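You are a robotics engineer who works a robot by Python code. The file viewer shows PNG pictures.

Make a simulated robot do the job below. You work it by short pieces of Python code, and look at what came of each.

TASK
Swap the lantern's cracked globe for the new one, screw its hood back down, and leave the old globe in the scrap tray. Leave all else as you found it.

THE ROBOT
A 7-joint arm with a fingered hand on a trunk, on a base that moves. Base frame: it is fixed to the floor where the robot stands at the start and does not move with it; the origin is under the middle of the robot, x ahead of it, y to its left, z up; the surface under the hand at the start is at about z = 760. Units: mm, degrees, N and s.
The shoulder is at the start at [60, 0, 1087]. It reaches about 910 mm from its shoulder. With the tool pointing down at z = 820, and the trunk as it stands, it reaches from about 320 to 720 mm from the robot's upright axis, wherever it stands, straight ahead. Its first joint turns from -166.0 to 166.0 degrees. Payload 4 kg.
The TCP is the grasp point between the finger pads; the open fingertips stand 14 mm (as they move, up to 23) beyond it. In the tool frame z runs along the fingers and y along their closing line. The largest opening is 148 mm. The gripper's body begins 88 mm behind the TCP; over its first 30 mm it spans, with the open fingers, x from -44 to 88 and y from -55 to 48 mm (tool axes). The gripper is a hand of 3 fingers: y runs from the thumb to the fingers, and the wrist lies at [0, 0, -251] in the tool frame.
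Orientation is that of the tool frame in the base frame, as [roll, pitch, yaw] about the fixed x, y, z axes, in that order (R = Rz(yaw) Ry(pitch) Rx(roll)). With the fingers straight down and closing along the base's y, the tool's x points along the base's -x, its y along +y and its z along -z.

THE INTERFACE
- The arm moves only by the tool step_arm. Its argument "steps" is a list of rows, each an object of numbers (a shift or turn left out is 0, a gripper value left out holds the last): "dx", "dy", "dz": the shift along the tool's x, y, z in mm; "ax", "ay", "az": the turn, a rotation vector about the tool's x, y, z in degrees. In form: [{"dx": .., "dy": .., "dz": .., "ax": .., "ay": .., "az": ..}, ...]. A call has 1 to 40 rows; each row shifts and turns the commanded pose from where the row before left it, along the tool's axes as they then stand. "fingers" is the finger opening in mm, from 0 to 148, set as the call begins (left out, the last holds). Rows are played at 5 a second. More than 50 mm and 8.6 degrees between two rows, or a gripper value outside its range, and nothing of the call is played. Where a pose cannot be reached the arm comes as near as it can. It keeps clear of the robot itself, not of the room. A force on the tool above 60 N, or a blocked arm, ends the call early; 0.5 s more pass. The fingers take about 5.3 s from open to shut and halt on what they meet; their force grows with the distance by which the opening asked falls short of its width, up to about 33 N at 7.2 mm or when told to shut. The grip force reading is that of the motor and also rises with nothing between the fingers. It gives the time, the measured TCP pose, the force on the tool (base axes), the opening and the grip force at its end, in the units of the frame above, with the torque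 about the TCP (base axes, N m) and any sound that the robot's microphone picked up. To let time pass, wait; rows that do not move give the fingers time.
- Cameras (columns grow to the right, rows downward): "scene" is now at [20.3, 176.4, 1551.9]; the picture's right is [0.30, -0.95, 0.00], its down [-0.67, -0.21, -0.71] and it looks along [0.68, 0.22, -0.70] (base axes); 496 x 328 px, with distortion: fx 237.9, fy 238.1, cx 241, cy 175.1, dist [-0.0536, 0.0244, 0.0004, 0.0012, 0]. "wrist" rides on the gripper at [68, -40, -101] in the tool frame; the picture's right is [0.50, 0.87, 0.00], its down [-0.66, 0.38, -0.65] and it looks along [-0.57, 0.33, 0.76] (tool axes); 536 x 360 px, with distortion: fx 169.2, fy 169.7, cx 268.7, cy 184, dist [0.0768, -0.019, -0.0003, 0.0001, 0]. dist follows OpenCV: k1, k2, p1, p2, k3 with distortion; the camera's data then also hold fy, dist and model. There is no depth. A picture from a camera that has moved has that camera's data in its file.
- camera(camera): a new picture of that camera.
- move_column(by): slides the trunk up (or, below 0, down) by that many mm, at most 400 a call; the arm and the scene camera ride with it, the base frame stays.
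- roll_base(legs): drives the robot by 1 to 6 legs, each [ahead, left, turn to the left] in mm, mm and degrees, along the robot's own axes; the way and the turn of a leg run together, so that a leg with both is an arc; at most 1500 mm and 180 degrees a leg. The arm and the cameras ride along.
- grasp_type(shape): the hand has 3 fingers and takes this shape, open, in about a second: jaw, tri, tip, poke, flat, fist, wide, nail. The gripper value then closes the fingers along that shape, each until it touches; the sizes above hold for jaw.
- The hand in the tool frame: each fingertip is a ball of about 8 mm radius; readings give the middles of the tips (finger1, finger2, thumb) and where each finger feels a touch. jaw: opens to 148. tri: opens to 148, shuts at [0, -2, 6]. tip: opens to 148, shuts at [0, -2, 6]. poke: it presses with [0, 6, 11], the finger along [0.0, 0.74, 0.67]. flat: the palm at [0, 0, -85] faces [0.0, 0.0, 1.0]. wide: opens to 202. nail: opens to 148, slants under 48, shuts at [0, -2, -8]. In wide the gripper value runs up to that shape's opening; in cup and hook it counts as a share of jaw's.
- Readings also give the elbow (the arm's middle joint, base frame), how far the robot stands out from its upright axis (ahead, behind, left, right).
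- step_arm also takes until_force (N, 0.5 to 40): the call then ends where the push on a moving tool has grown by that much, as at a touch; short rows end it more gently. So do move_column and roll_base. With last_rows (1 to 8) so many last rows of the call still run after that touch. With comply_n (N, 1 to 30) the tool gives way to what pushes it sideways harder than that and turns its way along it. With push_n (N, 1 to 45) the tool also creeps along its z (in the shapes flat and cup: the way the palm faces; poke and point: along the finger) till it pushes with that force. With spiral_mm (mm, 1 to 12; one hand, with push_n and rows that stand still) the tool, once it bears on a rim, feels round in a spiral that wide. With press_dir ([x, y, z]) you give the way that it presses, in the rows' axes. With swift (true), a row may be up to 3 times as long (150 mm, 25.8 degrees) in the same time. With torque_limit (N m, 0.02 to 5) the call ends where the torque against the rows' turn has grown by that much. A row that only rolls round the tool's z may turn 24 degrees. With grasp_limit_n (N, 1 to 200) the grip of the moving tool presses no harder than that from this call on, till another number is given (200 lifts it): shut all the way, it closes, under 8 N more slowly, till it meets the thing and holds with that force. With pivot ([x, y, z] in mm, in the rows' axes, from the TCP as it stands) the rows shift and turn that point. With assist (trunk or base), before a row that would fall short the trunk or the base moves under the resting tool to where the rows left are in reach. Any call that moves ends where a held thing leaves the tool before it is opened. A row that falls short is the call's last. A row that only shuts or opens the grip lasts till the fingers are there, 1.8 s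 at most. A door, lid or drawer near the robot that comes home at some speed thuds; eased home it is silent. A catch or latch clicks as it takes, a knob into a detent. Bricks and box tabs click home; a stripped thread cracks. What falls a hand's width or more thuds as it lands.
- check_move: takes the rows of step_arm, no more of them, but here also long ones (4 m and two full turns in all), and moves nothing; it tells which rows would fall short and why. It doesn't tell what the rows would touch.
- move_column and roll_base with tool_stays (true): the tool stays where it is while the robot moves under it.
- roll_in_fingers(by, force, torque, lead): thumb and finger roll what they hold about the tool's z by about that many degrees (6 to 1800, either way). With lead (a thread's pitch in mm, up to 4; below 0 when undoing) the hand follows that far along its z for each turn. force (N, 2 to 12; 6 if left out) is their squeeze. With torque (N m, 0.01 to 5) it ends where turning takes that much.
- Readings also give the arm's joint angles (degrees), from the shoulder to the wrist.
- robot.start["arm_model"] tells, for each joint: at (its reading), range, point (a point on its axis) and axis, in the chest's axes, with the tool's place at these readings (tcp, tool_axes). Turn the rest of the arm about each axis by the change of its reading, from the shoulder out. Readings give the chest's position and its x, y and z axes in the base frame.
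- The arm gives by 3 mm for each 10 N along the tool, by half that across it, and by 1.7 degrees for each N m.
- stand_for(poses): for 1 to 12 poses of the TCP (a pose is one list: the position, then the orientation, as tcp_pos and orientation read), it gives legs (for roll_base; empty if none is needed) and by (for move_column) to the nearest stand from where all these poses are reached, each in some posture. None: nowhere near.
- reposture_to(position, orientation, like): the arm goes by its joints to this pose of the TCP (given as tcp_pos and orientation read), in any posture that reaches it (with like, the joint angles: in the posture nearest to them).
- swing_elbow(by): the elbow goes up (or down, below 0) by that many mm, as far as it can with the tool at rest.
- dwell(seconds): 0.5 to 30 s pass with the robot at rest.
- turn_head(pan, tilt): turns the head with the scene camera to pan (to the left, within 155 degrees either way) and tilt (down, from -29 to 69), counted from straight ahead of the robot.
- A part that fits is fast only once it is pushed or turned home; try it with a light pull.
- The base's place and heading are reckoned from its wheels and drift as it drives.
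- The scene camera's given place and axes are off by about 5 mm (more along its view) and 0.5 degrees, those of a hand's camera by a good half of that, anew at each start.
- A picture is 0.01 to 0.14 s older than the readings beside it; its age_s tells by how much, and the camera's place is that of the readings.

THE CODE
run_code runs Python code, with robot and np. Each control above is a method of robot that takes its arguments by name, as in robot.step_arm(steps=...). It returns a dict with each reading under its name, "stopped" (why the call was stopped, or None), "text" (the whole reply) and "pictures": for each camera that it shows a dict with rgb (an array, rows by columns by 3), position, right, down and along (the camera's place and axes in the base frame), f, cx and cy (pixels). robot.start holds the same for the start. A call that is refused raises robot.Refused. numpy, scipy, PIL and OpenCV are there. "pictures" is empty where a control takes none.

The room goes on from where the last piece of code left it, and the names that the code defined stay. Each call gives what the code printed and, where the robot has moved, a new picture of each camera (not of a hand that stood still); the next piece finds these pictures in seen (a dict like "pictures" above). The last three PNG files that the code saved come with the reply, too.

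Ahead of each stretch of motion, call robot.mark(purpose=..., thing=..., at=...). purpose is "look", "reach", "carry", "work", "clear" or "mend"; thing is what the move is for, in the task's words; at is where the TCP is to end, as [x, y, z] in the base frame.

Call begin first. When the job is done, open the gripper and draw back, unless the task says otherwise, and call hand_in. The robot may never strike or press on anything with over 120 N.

Request:
begin()

```text
The code runs in /workdir/runs/start0.
time: 0.0
tcp_pos: [326.7, -131.7, 1190.0]
orientation: [-180.0, 0.0, 179.9]
wrist_force: [0.6, 0.9, -0.4]
torque: [0.02, -0.04, -0.01]
width: 147.9
gripper_force: 0.1
shape: jaw
fingertips: [[71.6, 41.4, 6.4], [-71.2, 40.9, 5.6], [0.0, -81.4, 6.2]]
joint angles: [-17.5, -14.1, -34.9, 104.4, -8.0, 87.2, -106.2]
elbow: [13.7, -35.2, 1423.3]
trunk travel left (down, up): [-522.0, 68.0]
robot x, y, heading: [-1.1, -0.9, 0.2]
stands out: [409.0, 285.0, 340.0, 261.0]
chest position: [0.9, 0.1, 1086.9]
chest axes: [[1.0, 0.0, 0.0], [0.0, 1.0, 0.0], [0.0, 0.0, 1.0]]
head pan, tilt: [17.6, 44.5]
at 0 s; pictures: scene, wrist
```

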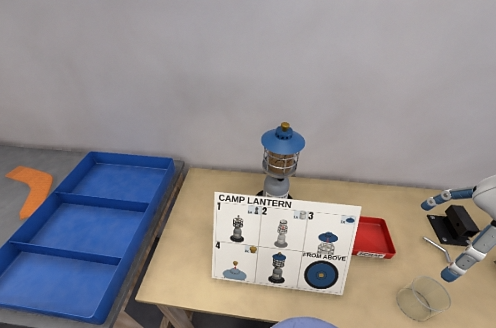

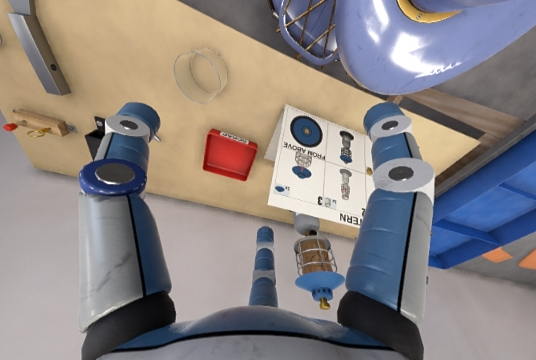

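```python
from PIL import Image
import cv2
print(robot.start.keys())
print(robot.start["arm_model"])
def save(p, name, box=None, s=3):
    im = Image.fromarray(p['rgb'])
    if box: im = im.crop(box)
    im = im.resize((int(im.width*s), int(im.height*s)), Image.LANCZOS)
    im.save(name)
P0 = robot.start['pictures']
for k,v in P0.items(): print(k, {a:b for a,b in v.items() if a!='rgb'})
save(P0['scene'],'a.png',(200,180,370,310),7)
save(P0['scene'],'b.png',(235,110,330,210),9)
save(P0['wrist'],'c.png',None,3)
```

```text
dict_keys(['stopped', 'text', 'time', 'tcp_pos', 'orientation', 'wrist_force', 'torque', 'width', 'gripper_force', 'shape', 'fingertips', 'joint angles', 'elbow', 'trunk travel left (down, up)', 'robot x, y, heading', 'stands out', 'chest position', 'chest axes', 'head pan, tilt', 'pictures', 'arm_model'])
{'at': [-17.46, -14.07, -34.86, 104.44, -7.99, 87.21, -106.19], 'range': [[-164.0, 164.0], [-84.0, 118.0], [-147.0, 147.0], [2.0, 147.0], [-164.0, 164.0], [-115.0, 115.0], [-172.0, 172.0]], 'point': [[60.0, 0.0, -161.7], [60.0, 0.0, 0.2], [36.6, -7.4, 98.1], [16.0, -35.8, 334.0], [115.5, -70.0, 365.0], [326.4, -131.3, 354.3], [326.4, -131.2, 284.3]], 'axis': [[0.0, 0.0, -1.0], [-0.3, 0.954, 0.0], [-0.2319, -0.0729, 0.97], [0.2828, 0.9491, 0.139], [0.9592, -0.2786, -0.0488], [0.279, 0.9603, 0.0001], [0.0, 0.0001, -1.0]], 'slides': [False, False, False, False, False, False, False], 'tcp': [326.4, -131.2, 103.6], 'tool_axes': [[-1.0, 0.0001, 0.0], [0.0001, 1.0, 0.0001], [0.0, 0.0001, -1.0]]}
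scene {'position': array([  20.3,  176.4, 1551.9]), 'right': array([ 0.3018, -0.9534,  0.    ]), 'down': array([-0.6682, -0.2115, -0.7132]), 'along': array([ 0.68  ,  0.2152, -0.7009]), 'f': 237.9, 'cx': 241.0, 'cy': 175.1, 'fy': 238.1, 'dist': array([-0.0536,  0.0244,  0.0004,  0.0012,  0.    ]), 'model': 'radial', 'age_s': 0.033}
wrist {'position': array([ 258.2, -170.8, 1291.3]), 'right': array([-0.4995,  0.8663,  0.001 ]), 'down': array([0.6563, 0.3777, 0.6532]), 'along': array([ 0.5656,  0.327 , -0.7571]), 'f': 169.2, 'cx': 268.7, 'cy': 184.0, 'fy': 169.7, 'dist': array([ 0.0768, -0.019 , -0.0003,  0.0001,  0.    ]), 'model': 'radial', 'age_s': 0.032}
at 0 s; pictures: a.png, b.png, c.png
```

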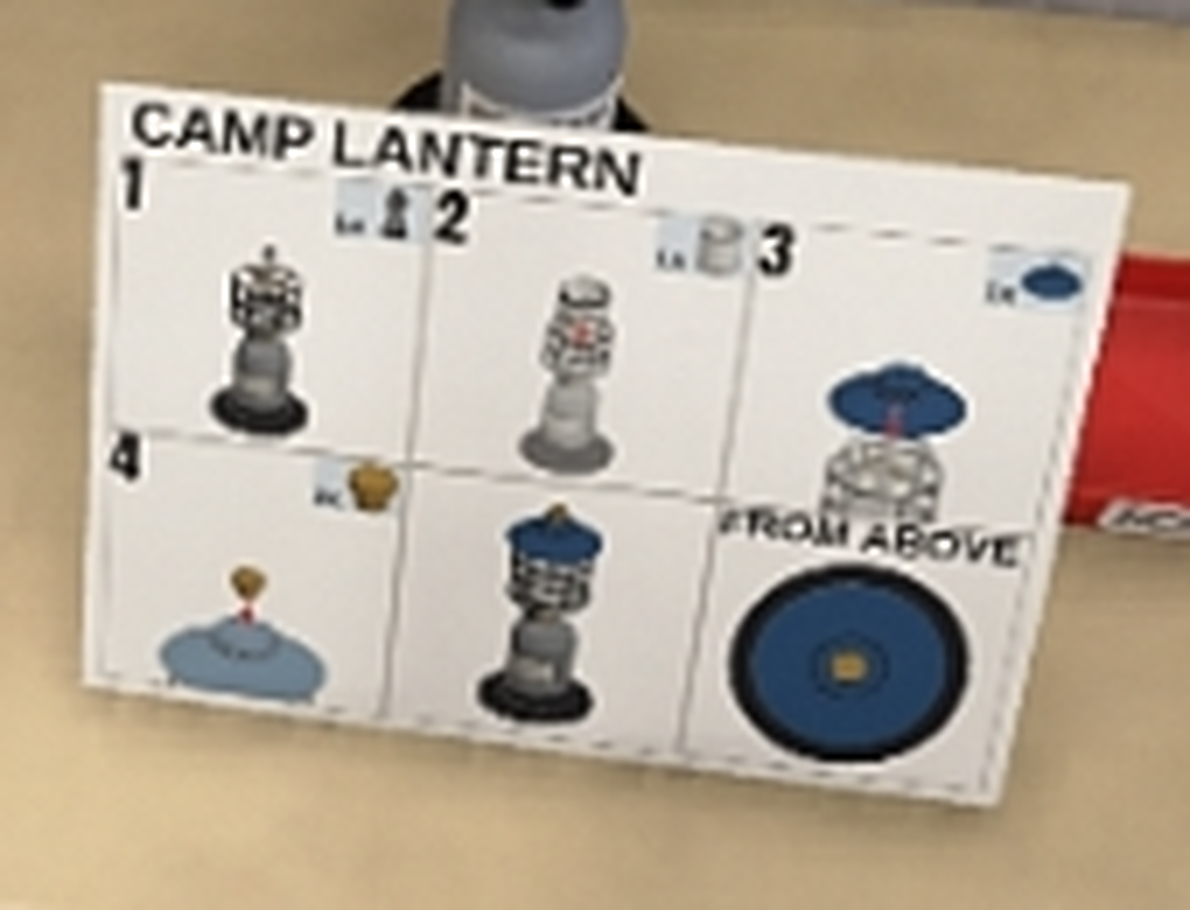

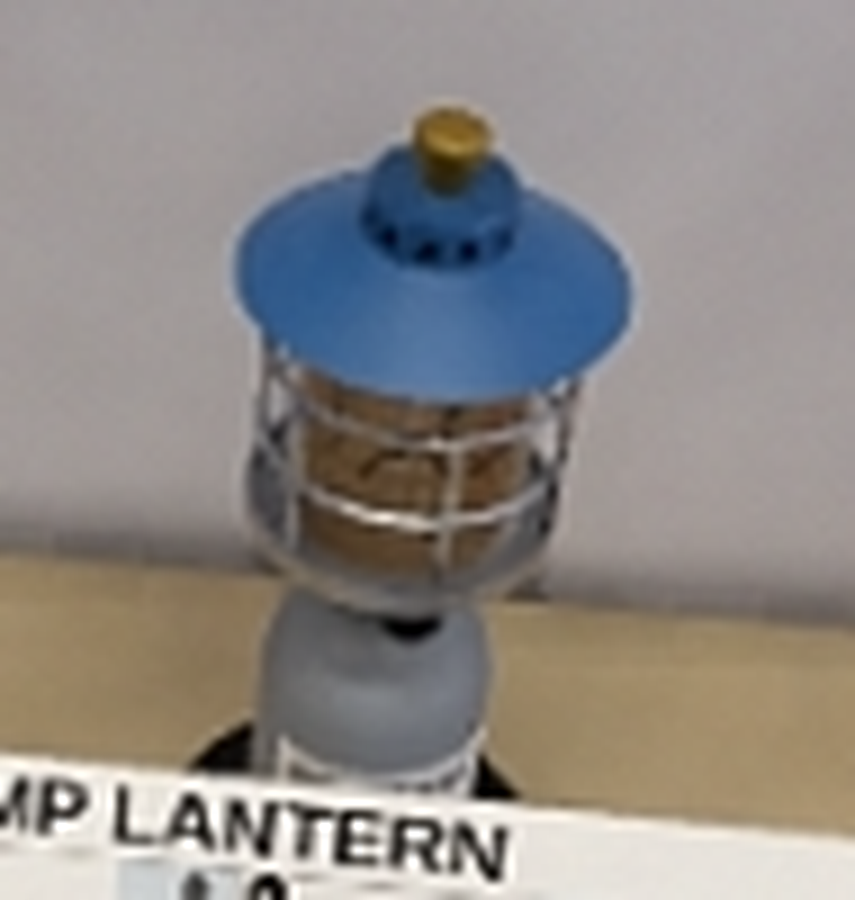

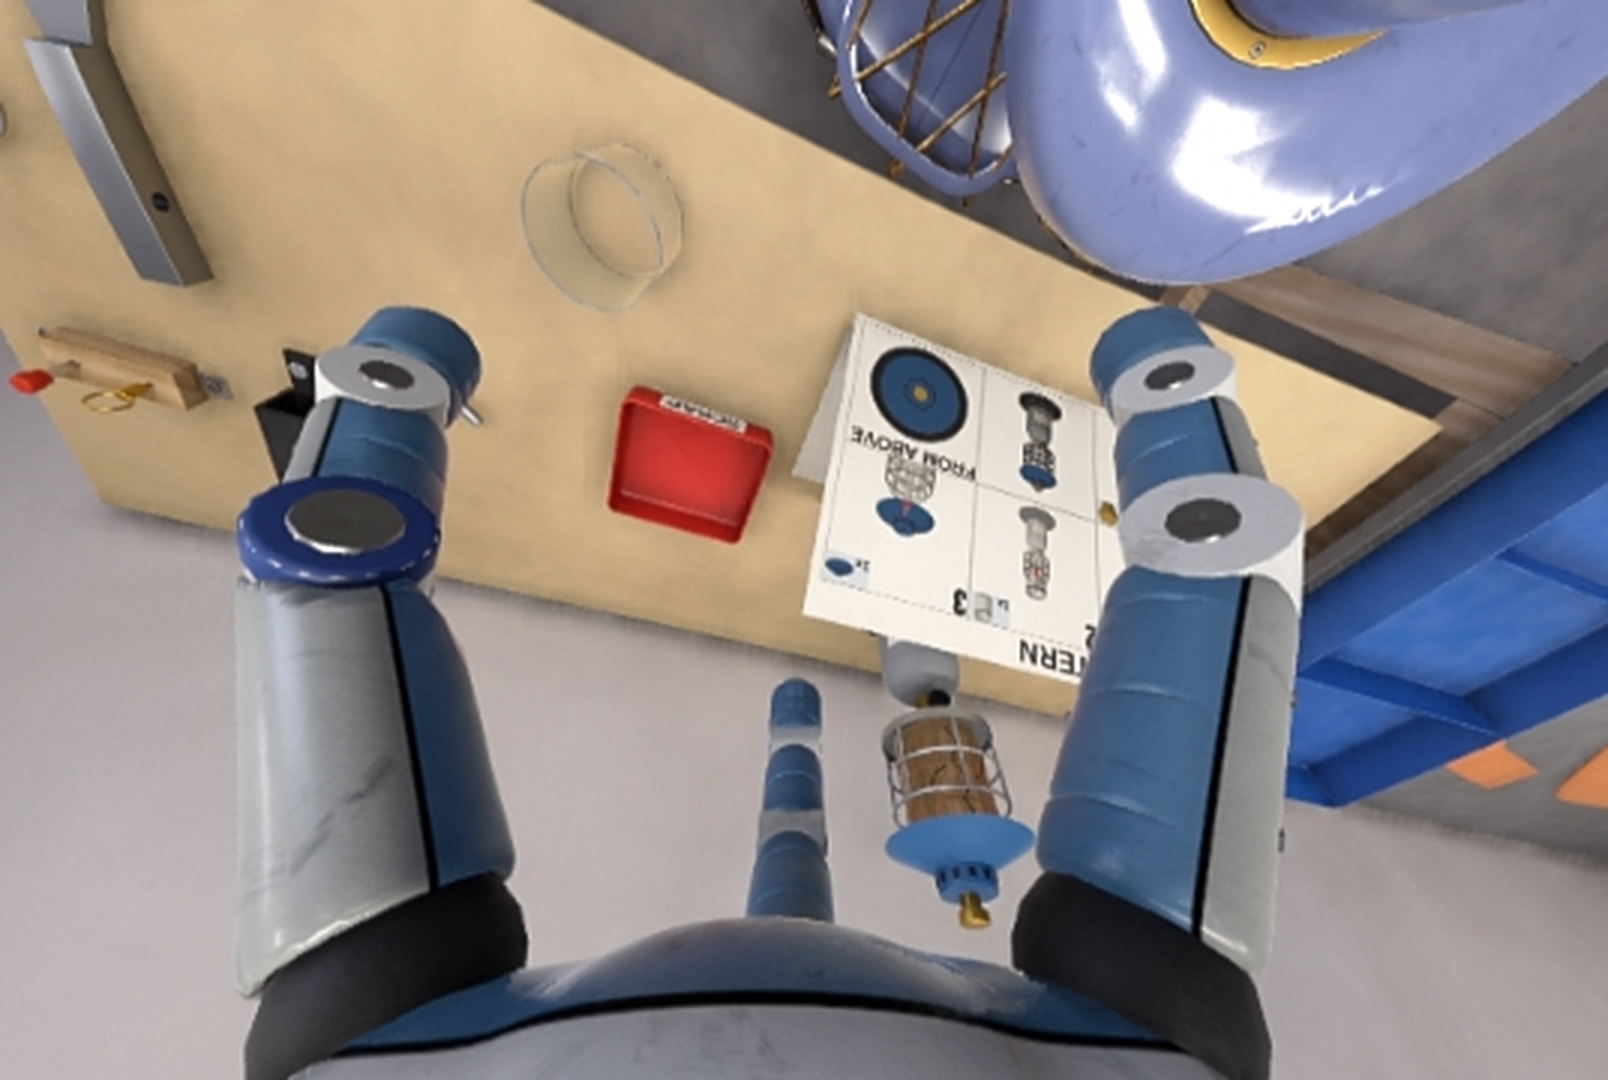

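```python
from scipy.spatial.transform import Rotation as Rot
from scipy.optimize import least_squares
def KD(p): return np.array([[p['f'],0,p['cx']],[0,p.get('fy',p['f']),p['cy']],[0,0,1.]]), np.array(p['dist'],float)
def RC(p): return np.array([p['right'],p['down'],p['along']],float)
def ray(p,u,v):
    K,D=KD(p)
    x=cv2.undistortPointsIter(np.array([[[u,v]]],float),K,D,None,None,(3,100,1e-9))[0,0]
    d=RC(p).T@np.array([x[0],x[1],1]); return np.array(p['position'],float), d/np.linalg.norm(d)
def proj(p,X):
    X=np.atleast_2d(np.array(X,float)); K,D=KD(p)
    Y=(X-p['position'])@RC(p).T
    return cv2.projectPoints(Y,np.zeros(3),np.zeros(3),K,D)[0][:,0]
def onz(p,u,v,z):
    o,d=ray(p,u,v); return o+d*(z-o[2])/d[2]
def tri(obs):
    A=np.zeros((3,3));b=np.zeros(3);rs=[ray(*o) for o in obs]
    for o,d in rs:
        M=np.eye(3)-np.outer(d,d);A+=M;b+=M@o
    X=np.linalg.solve(A,b)
    return X,[round(float(np.linalg.norm(np.cross(X-o,d))),1) for o,d in rs]
def avg(cam,n=6):
    ps=[robot.camera(camera=cam)['pictures'][cam] for i in range(n)]
    p=dict(ps[-1]); p['rgb']=np.mean([q['rgb'] for q in ps],0).round().astype(np.uint8); return p
def zoom(p,name,box,s=8,curves=(),grid=10):
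    x0,y0,x1,y1=box
    im=np.array(Image.fromarray(p['rgb']).crop(box).resize(((x1-x0)*s,(y1-y0)*s),Image.BICUBIC)).copy()
    f=lambda u,v:(int(round((u-x0+.5)*s-.5)),int(round((v-y0+.5)*s-.5)))
    if grid:
        for u in range(-(-x0//grid)*grid,x1,grid):
            a=f(u,0)[0]; cv2.line(im,(a,0),(a,8),(255,255,0),1); cv2.putText(im,str(u),(a-12,20),0,.4,(255,255,0),1)
            for v in range(-(-y0//grid)*grid,y1,grid): cv2.circle(im,f(u,v),1,(255,255,0),-1)
        for v in range(-(-y0//grid)*grid,y1,grid):
            a=f(0,v)[1]; cv2.line(im,(0,a),(8,a),(255,255,0),1); cv2.putText(im,str(v),(10,a+4),0,.4,(255,255,0),1)
    for c in curves:
        for u,v in proj(p,c):
            if abs(u)<2000 and abs(v)<2000: cv2.circle(im,f(u,v),1,(255,0,0),-1)
    Image.fromarray(im).save(name)
def circ(c,r,n=60):
    t=np.linspace(0,2*np.pi,n,endpoint=False); return np.c_[c[0]+r*np.cos(t),c[1]+r*np.sin(t),np.full(n,c[2])]
np.set_printoptions(precision=1,suppress=True)
S0=avg('scene');W0=avg('wrist')
zoom(S0,'a.png',(240,112,325,205),10)
zoom(W0,'b.png',(280,205,360,315),10)
zoom(W0,'c.png',(160,35,290,190),7)
print(tri([(S0,284.8,124.5),(W0,324.7,306)]))
```

```text
(array([ 666.1,  238.5, 1147.8]), [0.6, 0.6])
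at 0 s; pictures: a.png, b.png, c.png
```

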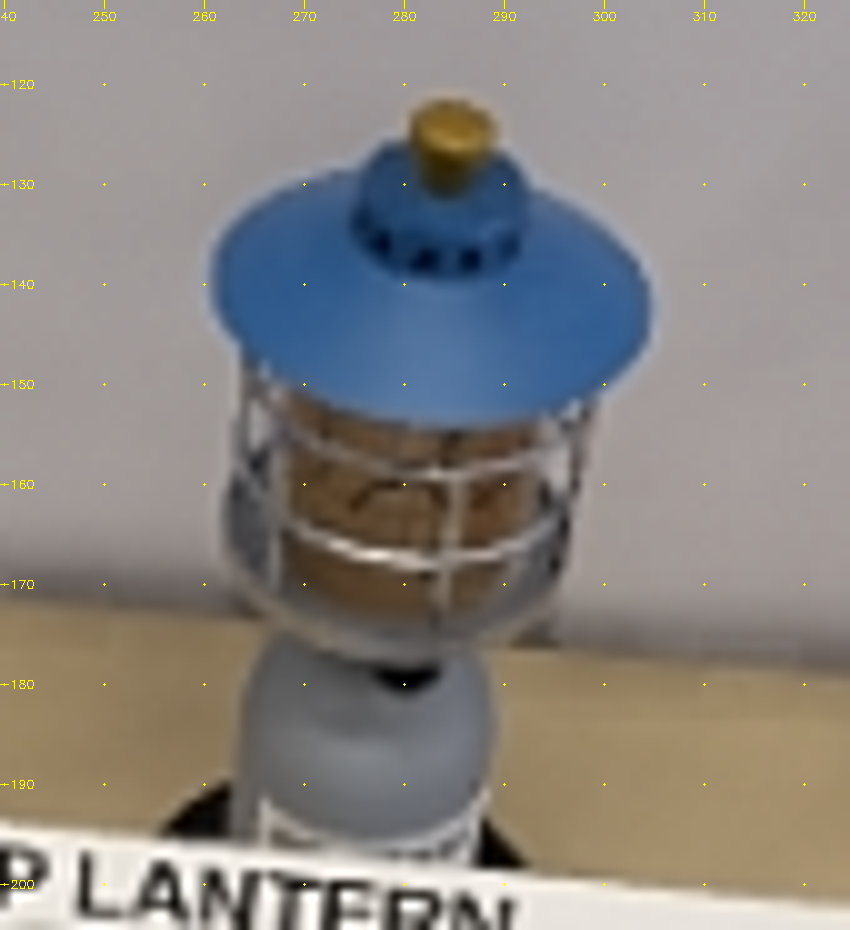

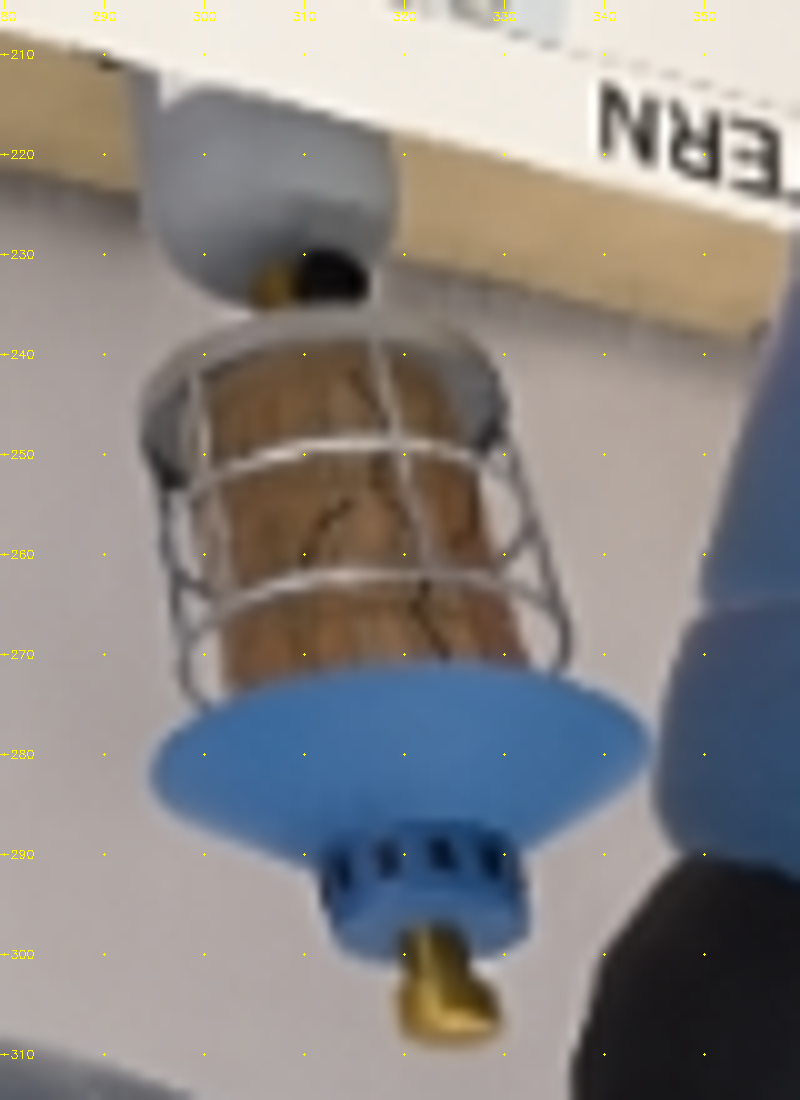

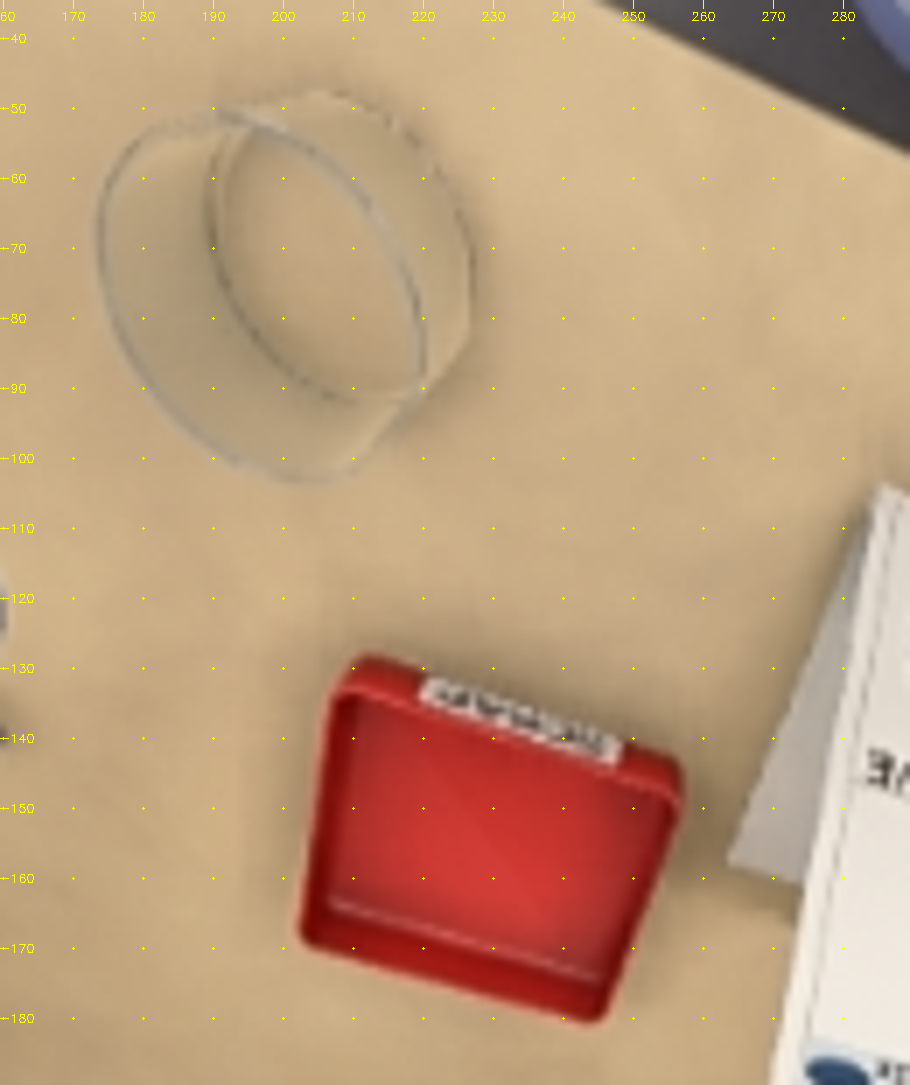

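```python
def fitc(obs,x0,fix=None):
    # obs: list of (pic,[(u,v)..]); circle x,y,z,r
    fix=fix or {}
    def full(x):
        x=list(x)
        for k in fix: x[k]=fix[k]
        return x
    def res(x):
        x=full(x);r=[]
        for p,pts in obs:
            c=proj(p,circ(x[:3],x[3],1440))
            for q in pts: r.append(np.min(np.linalg.norm(c-np.array(q),axis=1)))
        return r
    s=least_squares(res,x0,diff_step=1e-4,x_scale=1.0); return np.array(full(s.x)),np.sqrt(np.mean(s.fun**2)).round(2)
print('hood',fitc([(S0,[(260.7,139),(264,147),(272,152),(284,154.3),(296,152.5),(302,148.5),(304.8,142.5),(301,135.5),(266,131.5)]),(W0,[(294.7,282),(300,275.8),(310,272),(322,270.7),(335,272.5),(342,275.5),(344.6,279)])],[666,238,1090,70]))
print('globe top',fitc([(W0,[(173.7,68),(178,56),(192,51.5),(205,57),(214,68),(220,86),(205,103.5),(190,98),(178,85)])],[360,-140,840,45],{2:840}))
print('globe bot',fitc([(W0,[(189.5,65),(193,78),(205,90),(227,75),(222,58),(208,47.5)])],[360,-140,760,45],{2:760}))
zoom(S0,'a.png',(340,195,496,328),7)
print('card', tri([(S0,361,206.3),(W0,267.6,204)]), tri([(S0,342.3,294.6),(W0,285.7,103.7)]))
print(onz(S0,211.5,277.5,760),onz(W0,263.5,157.5,760), onz(S0,214,191.5,950))
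print('table',onz(S0,135,298,760),onz(S0,189,168,760),onz(S0,440,190,760),onz(W0,480,142,760),onz(W0,34,168,760),onz(W0,180,0,760))
print(tri([(S0,135,298),(W0,480,142)]))
for q in [(207,133),(257,148),(245.5,181),(202,169)]: print(onz(W0,*q,785))
```

```text
hood (array([ 666.3,  238.3, 1088.2,   71.7]), np.float64(0.18))
globe top (array([ 519. , -834.6,  840. , -545.6]), np.float64(12.75))
globe bot (array([1113.5, -303.2,  760. ,  717. ]), np.float64(14.75))
card (array([ 518.6,  -23.8, 1018.7]), [1.0, 1.0]) (array([366. , -51.3, 761.5]), [2.7, 2.7])
[296.1 366.8 760. ] [554.3 -21.4 760. ] [501.5 424.3 950. ]
table [160.3 572.2 760. ] [758.9 678.2 760. ] [ 970.7 -475.7  760. ] [159.6 561.7 760. ] [1009.4 -707.6  760. ] [ 312.3 -351.1  760. ]
(array([159.8, 575.4, 751.3]), [2.2, 2.2])
[ 551.5 -221.8  785. ]
[519.1 -64.7 785. ]
[668.1 -37.9 785. ]
[ 695.1 -197.9  785. ]
at 0 s; pictures: a.png
```

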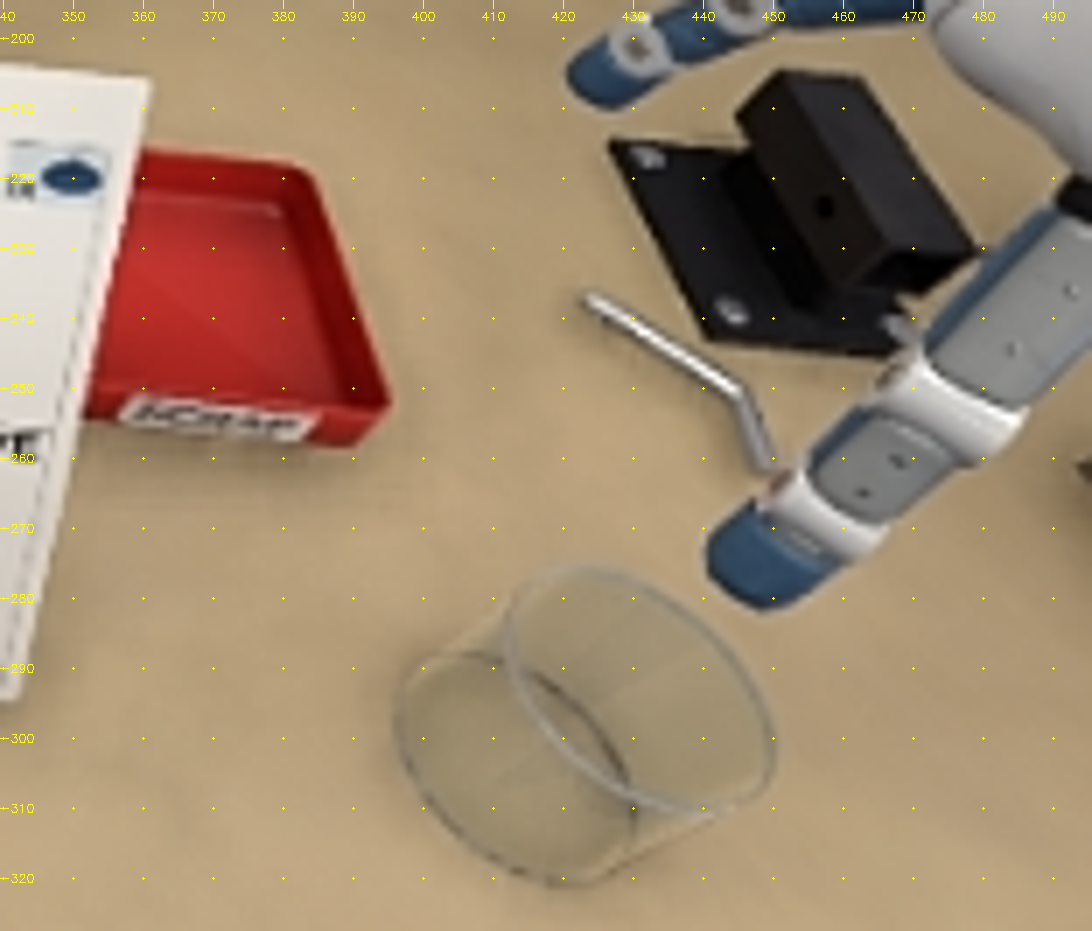

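```python
print(onz(W0,197,77,840))
gt=fitc([(W0,[(173.7,68),(178,56),(192,51.5),(205,57),(214,68),(220,86),(205,103.5),(190,98),(178,85)]),(S0,[(412,286),(416,278),(424,275.7),(436,280),(446,290),(450,301),(440,310.3),(428,307),(417,298)])],[390,-280,840,55]);print(gt)
gb=fitc([(W0,[(189.5,65),(193,78),(205,90),(227,75),(222,58),(208,47.5)]),(S0,[(396,297),(401,310),(410,318),(421,321),(430,310),(424,298),(415,290.5),(406,287.7)])],[390,-280,760,55]);print(gb)
print('ring up',fitc([(W0,[(299,267.5),(305,264),(312,262.3),(318,262),(327,262.8),(334,265.3)]),(S0,[(268,153.7),(275,157.5),(283,158.8),(291,157.8),(296,155)])],[666,238,1050,60],{0:666.3,1:238.3}))
print('ring lo',fitc([(W0,[(299,254),(305,250.8),(312,249),(318,248.7),(325,249.8),(330,252)]),(S0,[(268,163.7),(275,166.7),(282,167.8),(289,166.5),(294,164)])],[666,238,1020,60],{0:666.3,1:238.3}))
L=np.array([666.3,238.3])
cs=[circ([*L,1088.2],71.7),circ([*L,1147],13),circ([*L,1125],27),circ([*L,1107],27),circ([*L,985],47),circ([*L,980],62),circ([*L,1075],47)]
zoom(S0,'a.png',(240,112,325,205),10,cs)
zoom(W0,'b.png',(280,205,360,315),10,cs)
print(tri([(S0,395,252),(W0,207,133.5)]),tri([(S0,383.5,218.5),(W0,202.5,169)]))
```

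```text
[ 403.  -271.3  840. ]
(array([ 403.8, -265. ,  855.7,   47.2]), np.float64(0.81))
(array([ 403.3, -264.2,  759. ,   47.8]), np.float64(0.76))
ring up (array([ 666.3,  238.3, 1058. ,   58.3]), np.float64(0.26))
ring lo (array([ 666.3,  238.3, 1018.3,   57.4]), np.float64(0.16))
(array([ 557.8, -220.8,  783.3]), [3.3, 3.3]) (array([ 701. , -196.5,  781.4]), [2.8, 2.8])
at 0 s; pictures: a.png, b.png
```

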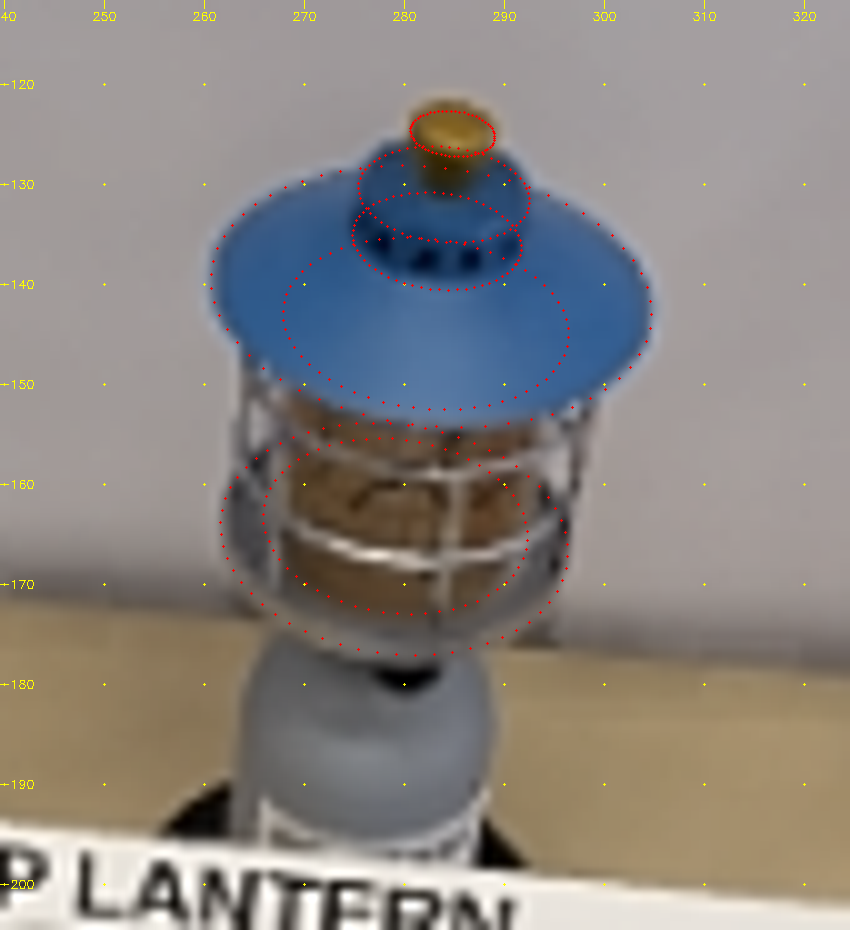

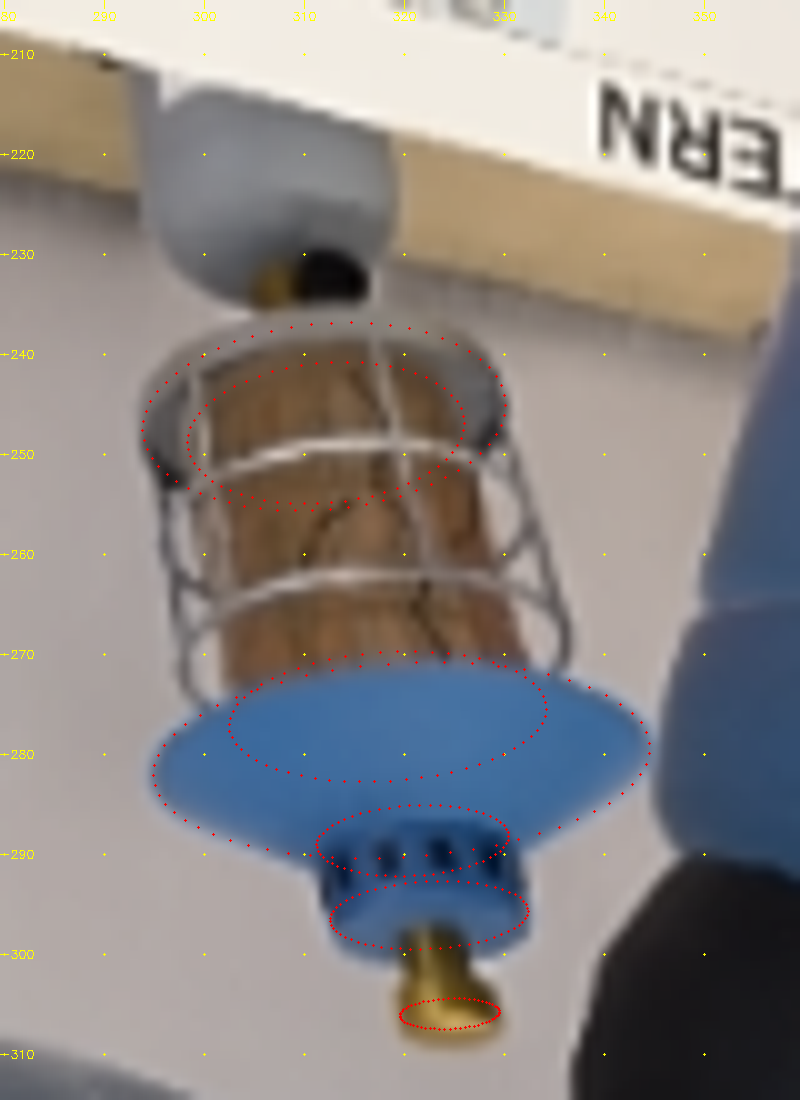

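```python
o=[180,0,180]
for poses in ([[666,238,1146]+o],[[666,238,1250]+o,[666,238,1070]+o],[[666,238,1250]+o,[666,238,1070]+o,[403,-265,845]+o,[610,-130,850]+o]):
    r=robot.stand_for(poses=poses);print(r['text'])
for z in (800,850,900,925): print(onz(S0,303,317,z))
save(S0,'a.png',None,3)
zoom(W0,'b.png',(250,0,536,150),5,grid=20)
```

```text
legs: [[150.0, 150.0, 0.0], [0.0, 0.0, 15.0]]
by: 0.0
legs: [[150.0, 150.0, 0.0], [0.0, 0.0, 15.0]]
by: 0.0
legs: [[150.0, 150.0, 0.0], [0.0, 0.0, 15.0]]
by: 0.0
[255.6  66.6 800. ]
[239.9  73.9 850. ]
[224.3  81.2 900. ]
[216.4  84.9 925. ]
at 0 s; pictures: scene, wrist, a.png, b.png
```

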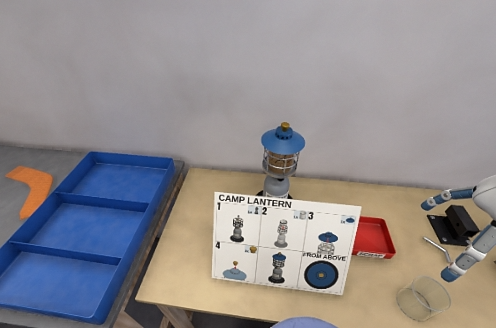

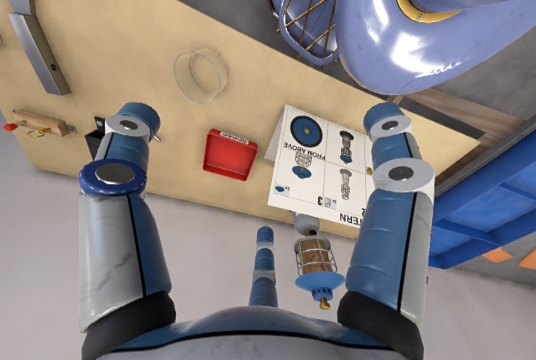

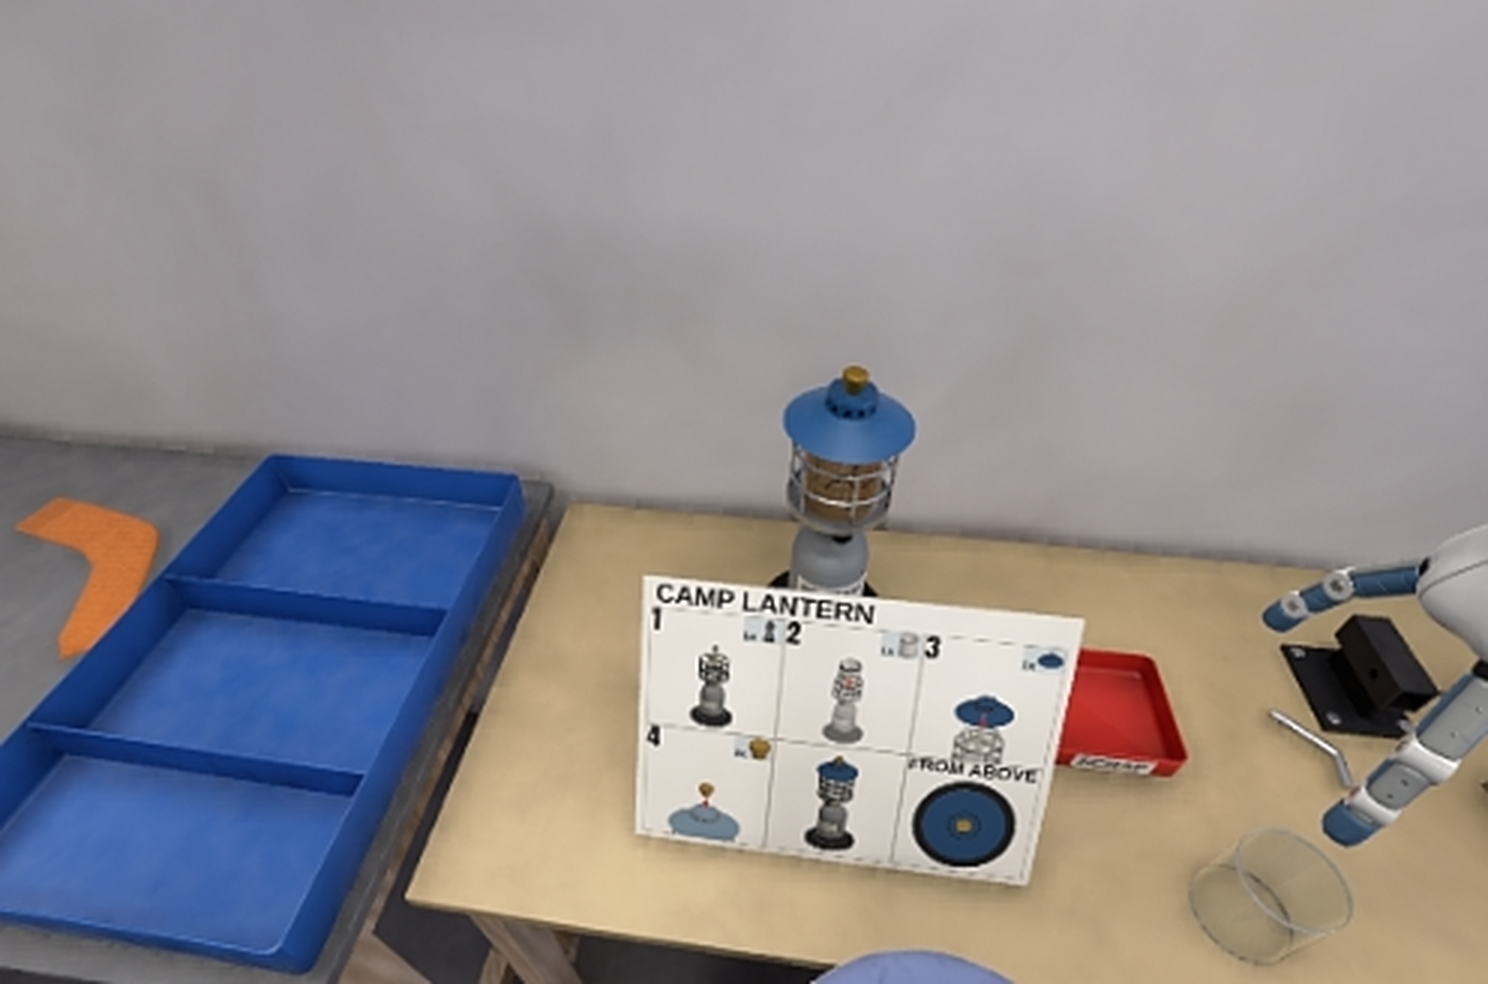

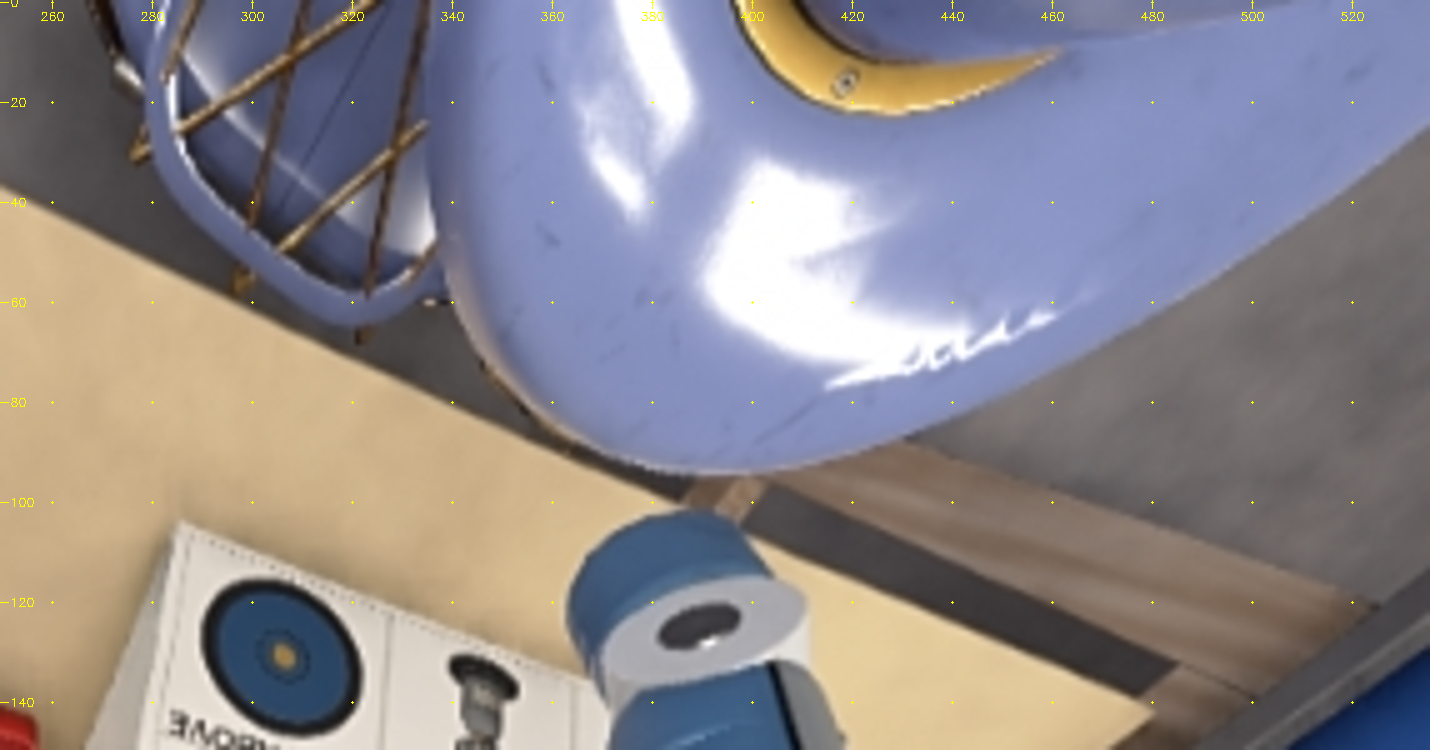

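```python
robot.mark(purpose="look",thing="room between base and table",at=[326.7,-131.7,1190])
r=robot.turn_head(pan=5,tilt=69);print(r['text'])
S1=avg('scene');zoom(S1,'a.png',(0,0,496,328),3,grid=20)
print({a:b for a,b in S1.items() if a!='rgb'})
```

```text
time: 1.3
tcp_pos: [326.7, -131.6, 1190.0]
orientation: [-180.0, 0.0, 179.9]
wrist_force: [0.4, -0.8, 0.6]
torque: [0.01, -0.02, -0.01]
width: 147.9
gripper_force: 0.0
shape: jaw
fingertips: [[71.6, 41.4, 6.4], [-71.2, 40.9, 5.6], [0.0, -81.4, 6.2]]
joint angles: [-17.5, -14.1, -34.9, 104.4, -8.0, 87.2, -106.2]
elbow: [13.7, -35.2, 1423.3]
trunk travel left (down, up): [-522.0, 68.0]
robot x, y, heading: [-1.1, -0.9, 0.2]
stands out: [409.0, 285.0, 335.0, 261.0]
chest position: [0.9, 0.1, 1086.9]
chest axes: [[1.0, 0.0, 0.0], [0.0, 1.0, 0.0], [0.0, 0.0, 1.0]]
head pan, tilt: [5.0, 68.8]
{'position': array([  -3. ,  156. , 1521.5]), 'right': array([ 0.1, -1. ,  0. ]), 'down': array([-0.9, -0.1, -0.4]), 'along': array([ 0.4,  0. , -0.9]), 'f': 237.9, 'cx': 241.0, 'cy': 175.1, 'fy': 238.1, 'dist': array([-0.1,  0. ,  0. ,  0. ,  0. ]), 'model': 'radial', 'age_s': 0.046}
at 1 s; pictures: scene, wrist, a.png
```

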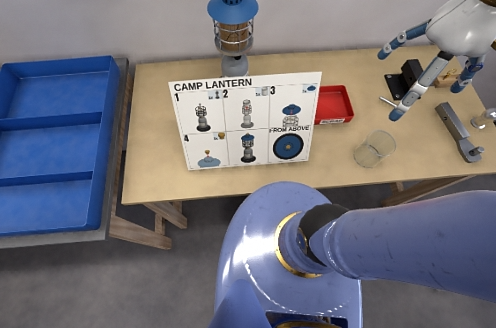

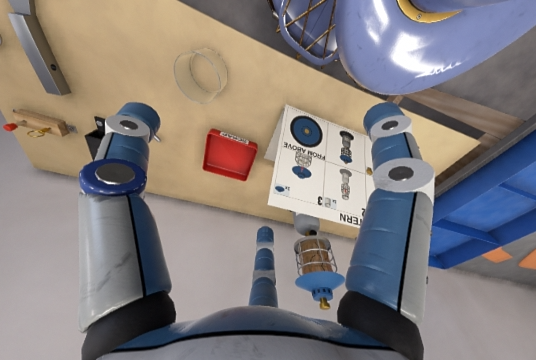

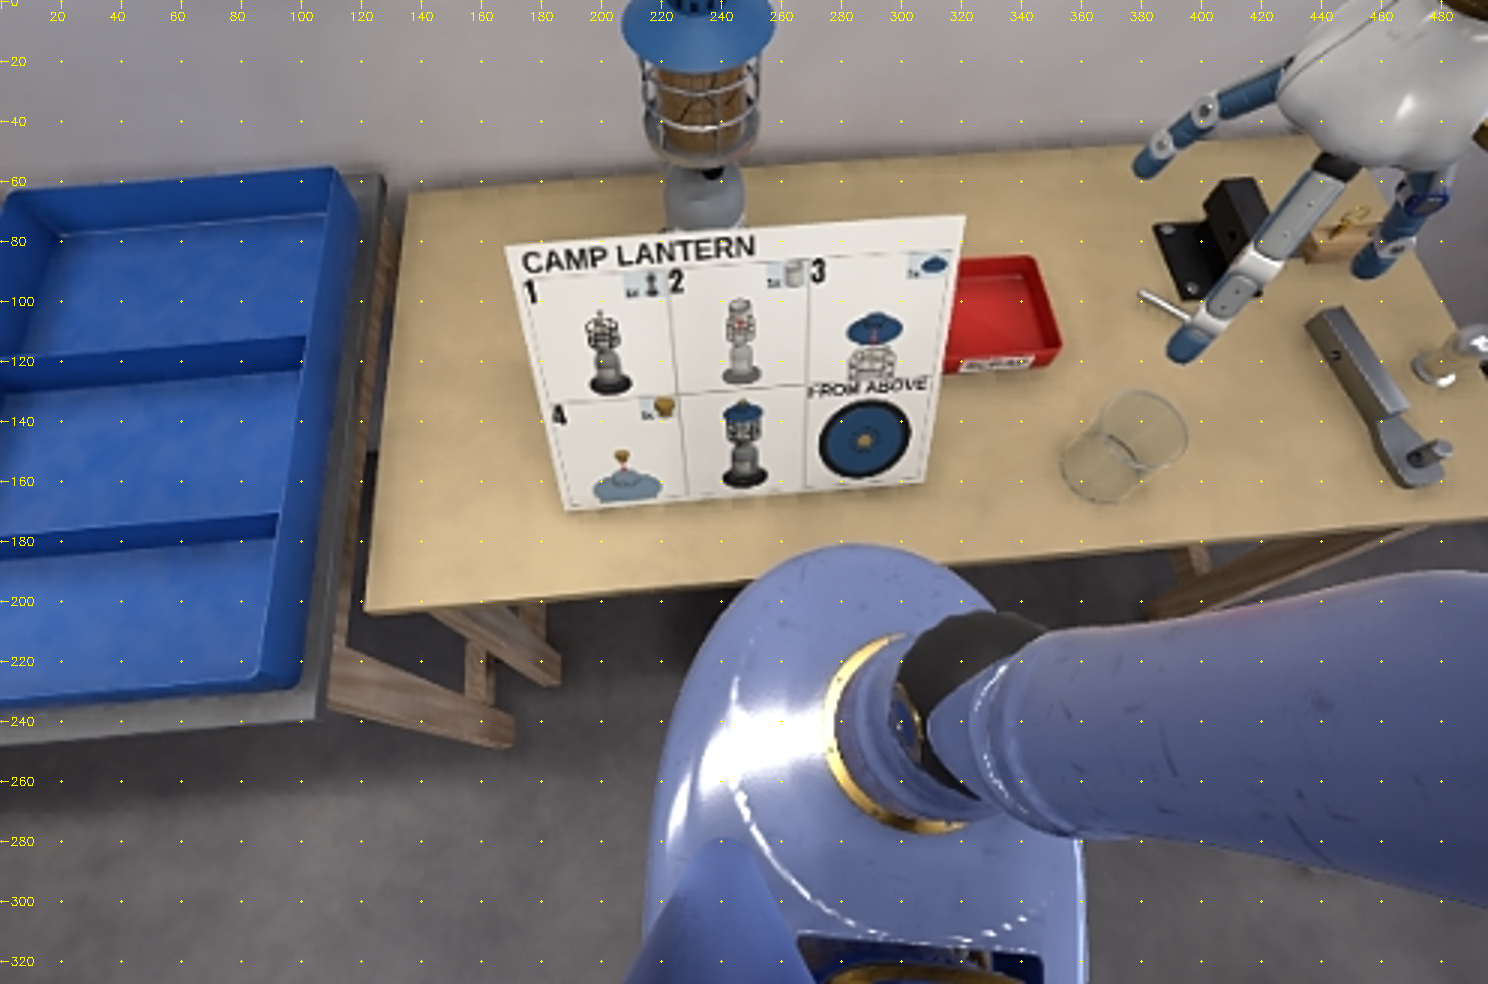

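```python
print('ring',fitc([(S1,[(274,240),(279,222),(297,211),(280,260),(295,273),(312,277.5)]),(W0,[(396,0),(402,12),(415,20),(430,22),(450,17),(461,10)])],[60,0,880,80]))
print('legs',onz(S1,186,228,0),onz(S1,170,249,0),onz(S1,380,206,0),onz(S1,160,201,730),onz(S1,140,203,730))
# visual hull slices
sil1=np.array([(214,328),(214,300),(217,265),(224,235),(236,208),(250,192),(265,184),(285,180.5),(305,184),(320,192),(332,203),(350,240),(360,280),(362,328)],np.float32)
silw=np.array([(337,0),(335,25),(337,48),(343,66),(355,82),(370,91),(390,94.5),(410,93),(440,85),(480,63),(535,25),(535,0)],np.float32)
sil0=np.array([(268,330),(280,321),(292,317.5),(305,317),(320,319),(338,328),(338,400),(268,400)],np.float32)
for z in range(700,960,20):
    xs=np.arange(100,350,2.); X=np.c_[xs,0*xs,0*xs+z]
    a=[x for x,q in zip(xs,proj(S1,X)) if cv2.pointPolygonTest(sil1,tuple(map(float,q)),False)>0]
    b=[x for x,q in zip(xs,proj(W0,X)) if cv2.pointPolygonTest(silw,tuple(map(float,q)),False)>0]
    print(z,max(a) if a else None,max(b) if b else None)
for z in (800,850): print(z,[onz(S1,*q,z)[:2].round() .tolist() for q in sil1]);print([onz(W0,*q,z)[:2].round().tolist() for q in silw])
for z in (150,250,350): print(z,[onz(W0,*q,z)[:2].round().tolist() for q in [(279,20),(283,40),(297,55),(320,65),(336,55),(268,0),(360,86)]])
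```

```text
ring (array([ 64.9,   0.1, 915.8,  78. ]), np.float64(1.1))
legs [196.3 524.1   0. ] [ 59.8 602.    0. ] [ 446.7 -728.5    0. ] [183.4 452.7 730. ] [170.1 520.9 730. ]
700 304.0 194.0
720 296.0 200.0
740 288.0 204.0
760 280.0 208.0
780 272.0 214.0
800 264.0 218.0
820 258.0 222.0
840 250.0 226.0
860 242.0 230.0
880 234.0 232.0
900 226.0 234.0
920 216.0 238.0
940 206.0 238.0
800 [[-162.0, 214.0], [-95.0, 222.0], [-4.0, 225.0], [81.0, 214.0], [166.0, 186.0], [221.0, 147.0], [252.0, 101.0], [270.0, 37.0], [263.0, -27.0], [240.0, -75.0], [207.0, -112.0], [98.0, -160.0], [-11.0, -181.0], [-130.0, -177.0]]
[[157.0, -77.0], [184.0, -56.0], [208.0, -25.0], [224.0, 10.0], [232.0, 60.0], [228.0, 109.0], [210.0, 160.0], [184.0, 200.0], [140.0, 245.0], [73.0, 276.0], [-20.0, 301.0], [-39.0, 254.0]]
850 [[-151.0, 210.0], [-89.0, 218.0], [-4.0, 220.0], [76.0, 210.0], [154.0, 184.0], [206.0, 148.0], [234.0, 105.0], [251.0, 45.0], [245.0, -15.0], [223.0, -59.0], [193.0, -93.0], [91.0, -138.0], [-10.0, -158.0], [-121.0, -154.0]]
[[168.0, -87.0], [191.0, -67.0], [213.0, -40.0], [227.0, -8.0], [235.0, 37.0], [231.0, 80.0], [215.0, 126.0], [192.0, 162.0], [152.0, 203.0], [92.0, 231.0], [8.0, 253.0], [-9.0, 211.0]]
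150 [[203.0, -145.0], [251.0, -91.0], [262.0, 5.0], [235.0, 139.0], [163.0, 183.0], [175.0, -221.0], [198.0, 407.0]]
250 [[208.0, -148.0], [251.0, -98.0], [262.0, -11.0], [237.0, 111.0], [172.0, 152.0], [183.0, -217.0], [204.0, 357.0]]
350 [[212.0, -150.0], [252.0, -105.0], [262.0, -26.0], [239.0, 84.0], [180.0, 121.0], [190.0, -212.0], [209.0, 306.0]]
at 1 s; pictures: none, as the robot has not moved
```

```python
robot.mark(purpose="reach",thing="lantern's hood nut",at=[422,3,1255])
r=robot.move_column(by=65);print(r['stopped'],r['tcp_pos'])
r=robot.roll_base(legs=[[95,135,0]]);print(r['text'])
r=robot.turn_head(pan=-8,tilt=50)
S2=avg('scene');zoom(S2,'a.png',(0,0,496,328),3,grid=20)
W2=avg('wrist');zoom(W2,'b.png',(0,0,536,360),3,grid=20)
print(proj(S2,[666,238,1088]),proj(W2,[666,238,1088]))
```

```text
None [326.2, -131.7, 1254.3]
time: 4.5
tcp_pos: [421.7, 3.0, 1255.7]
orientation: [-180.0, 0.0, 179.8]
wrist_force: [-1.3, -0.1, 0.1]
torque: [0.02, 0.01, 0.02]
width: 147.9
gripper_force: 0.0
shape: jaw
fingertips: [[71.6, 41.4, 6.4], [-71.2, 40.9, 5.6], [0.0, -81.4, 6.2]]
joint angles: [-17.4, -14.1, -34.8, 104.5, -8.0, 87.1, -106.2]
elbow: [112.3, 101.8, 1486.3]
trunk travel left (down, up): [-587.0, 3.0]
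robot x, y, heading: [95.5, 134.5, 0.1]
stands out: [409.0, 354.0, 334.0, 312.0]
chest position: [95.8, 135.8, 1152.6]
chest axes: [[1.0, -0.0024, 0.0001], [0.0024, 1.0, 0.0001], [-0.0001, -0.0001, 1.0]]
head pan, tilt: [5.0, 68.8]
[[228.4 147.7]] [[298.1 232.6]]
at 6 s; pictures: scene, wrist, a.png, b.png
```

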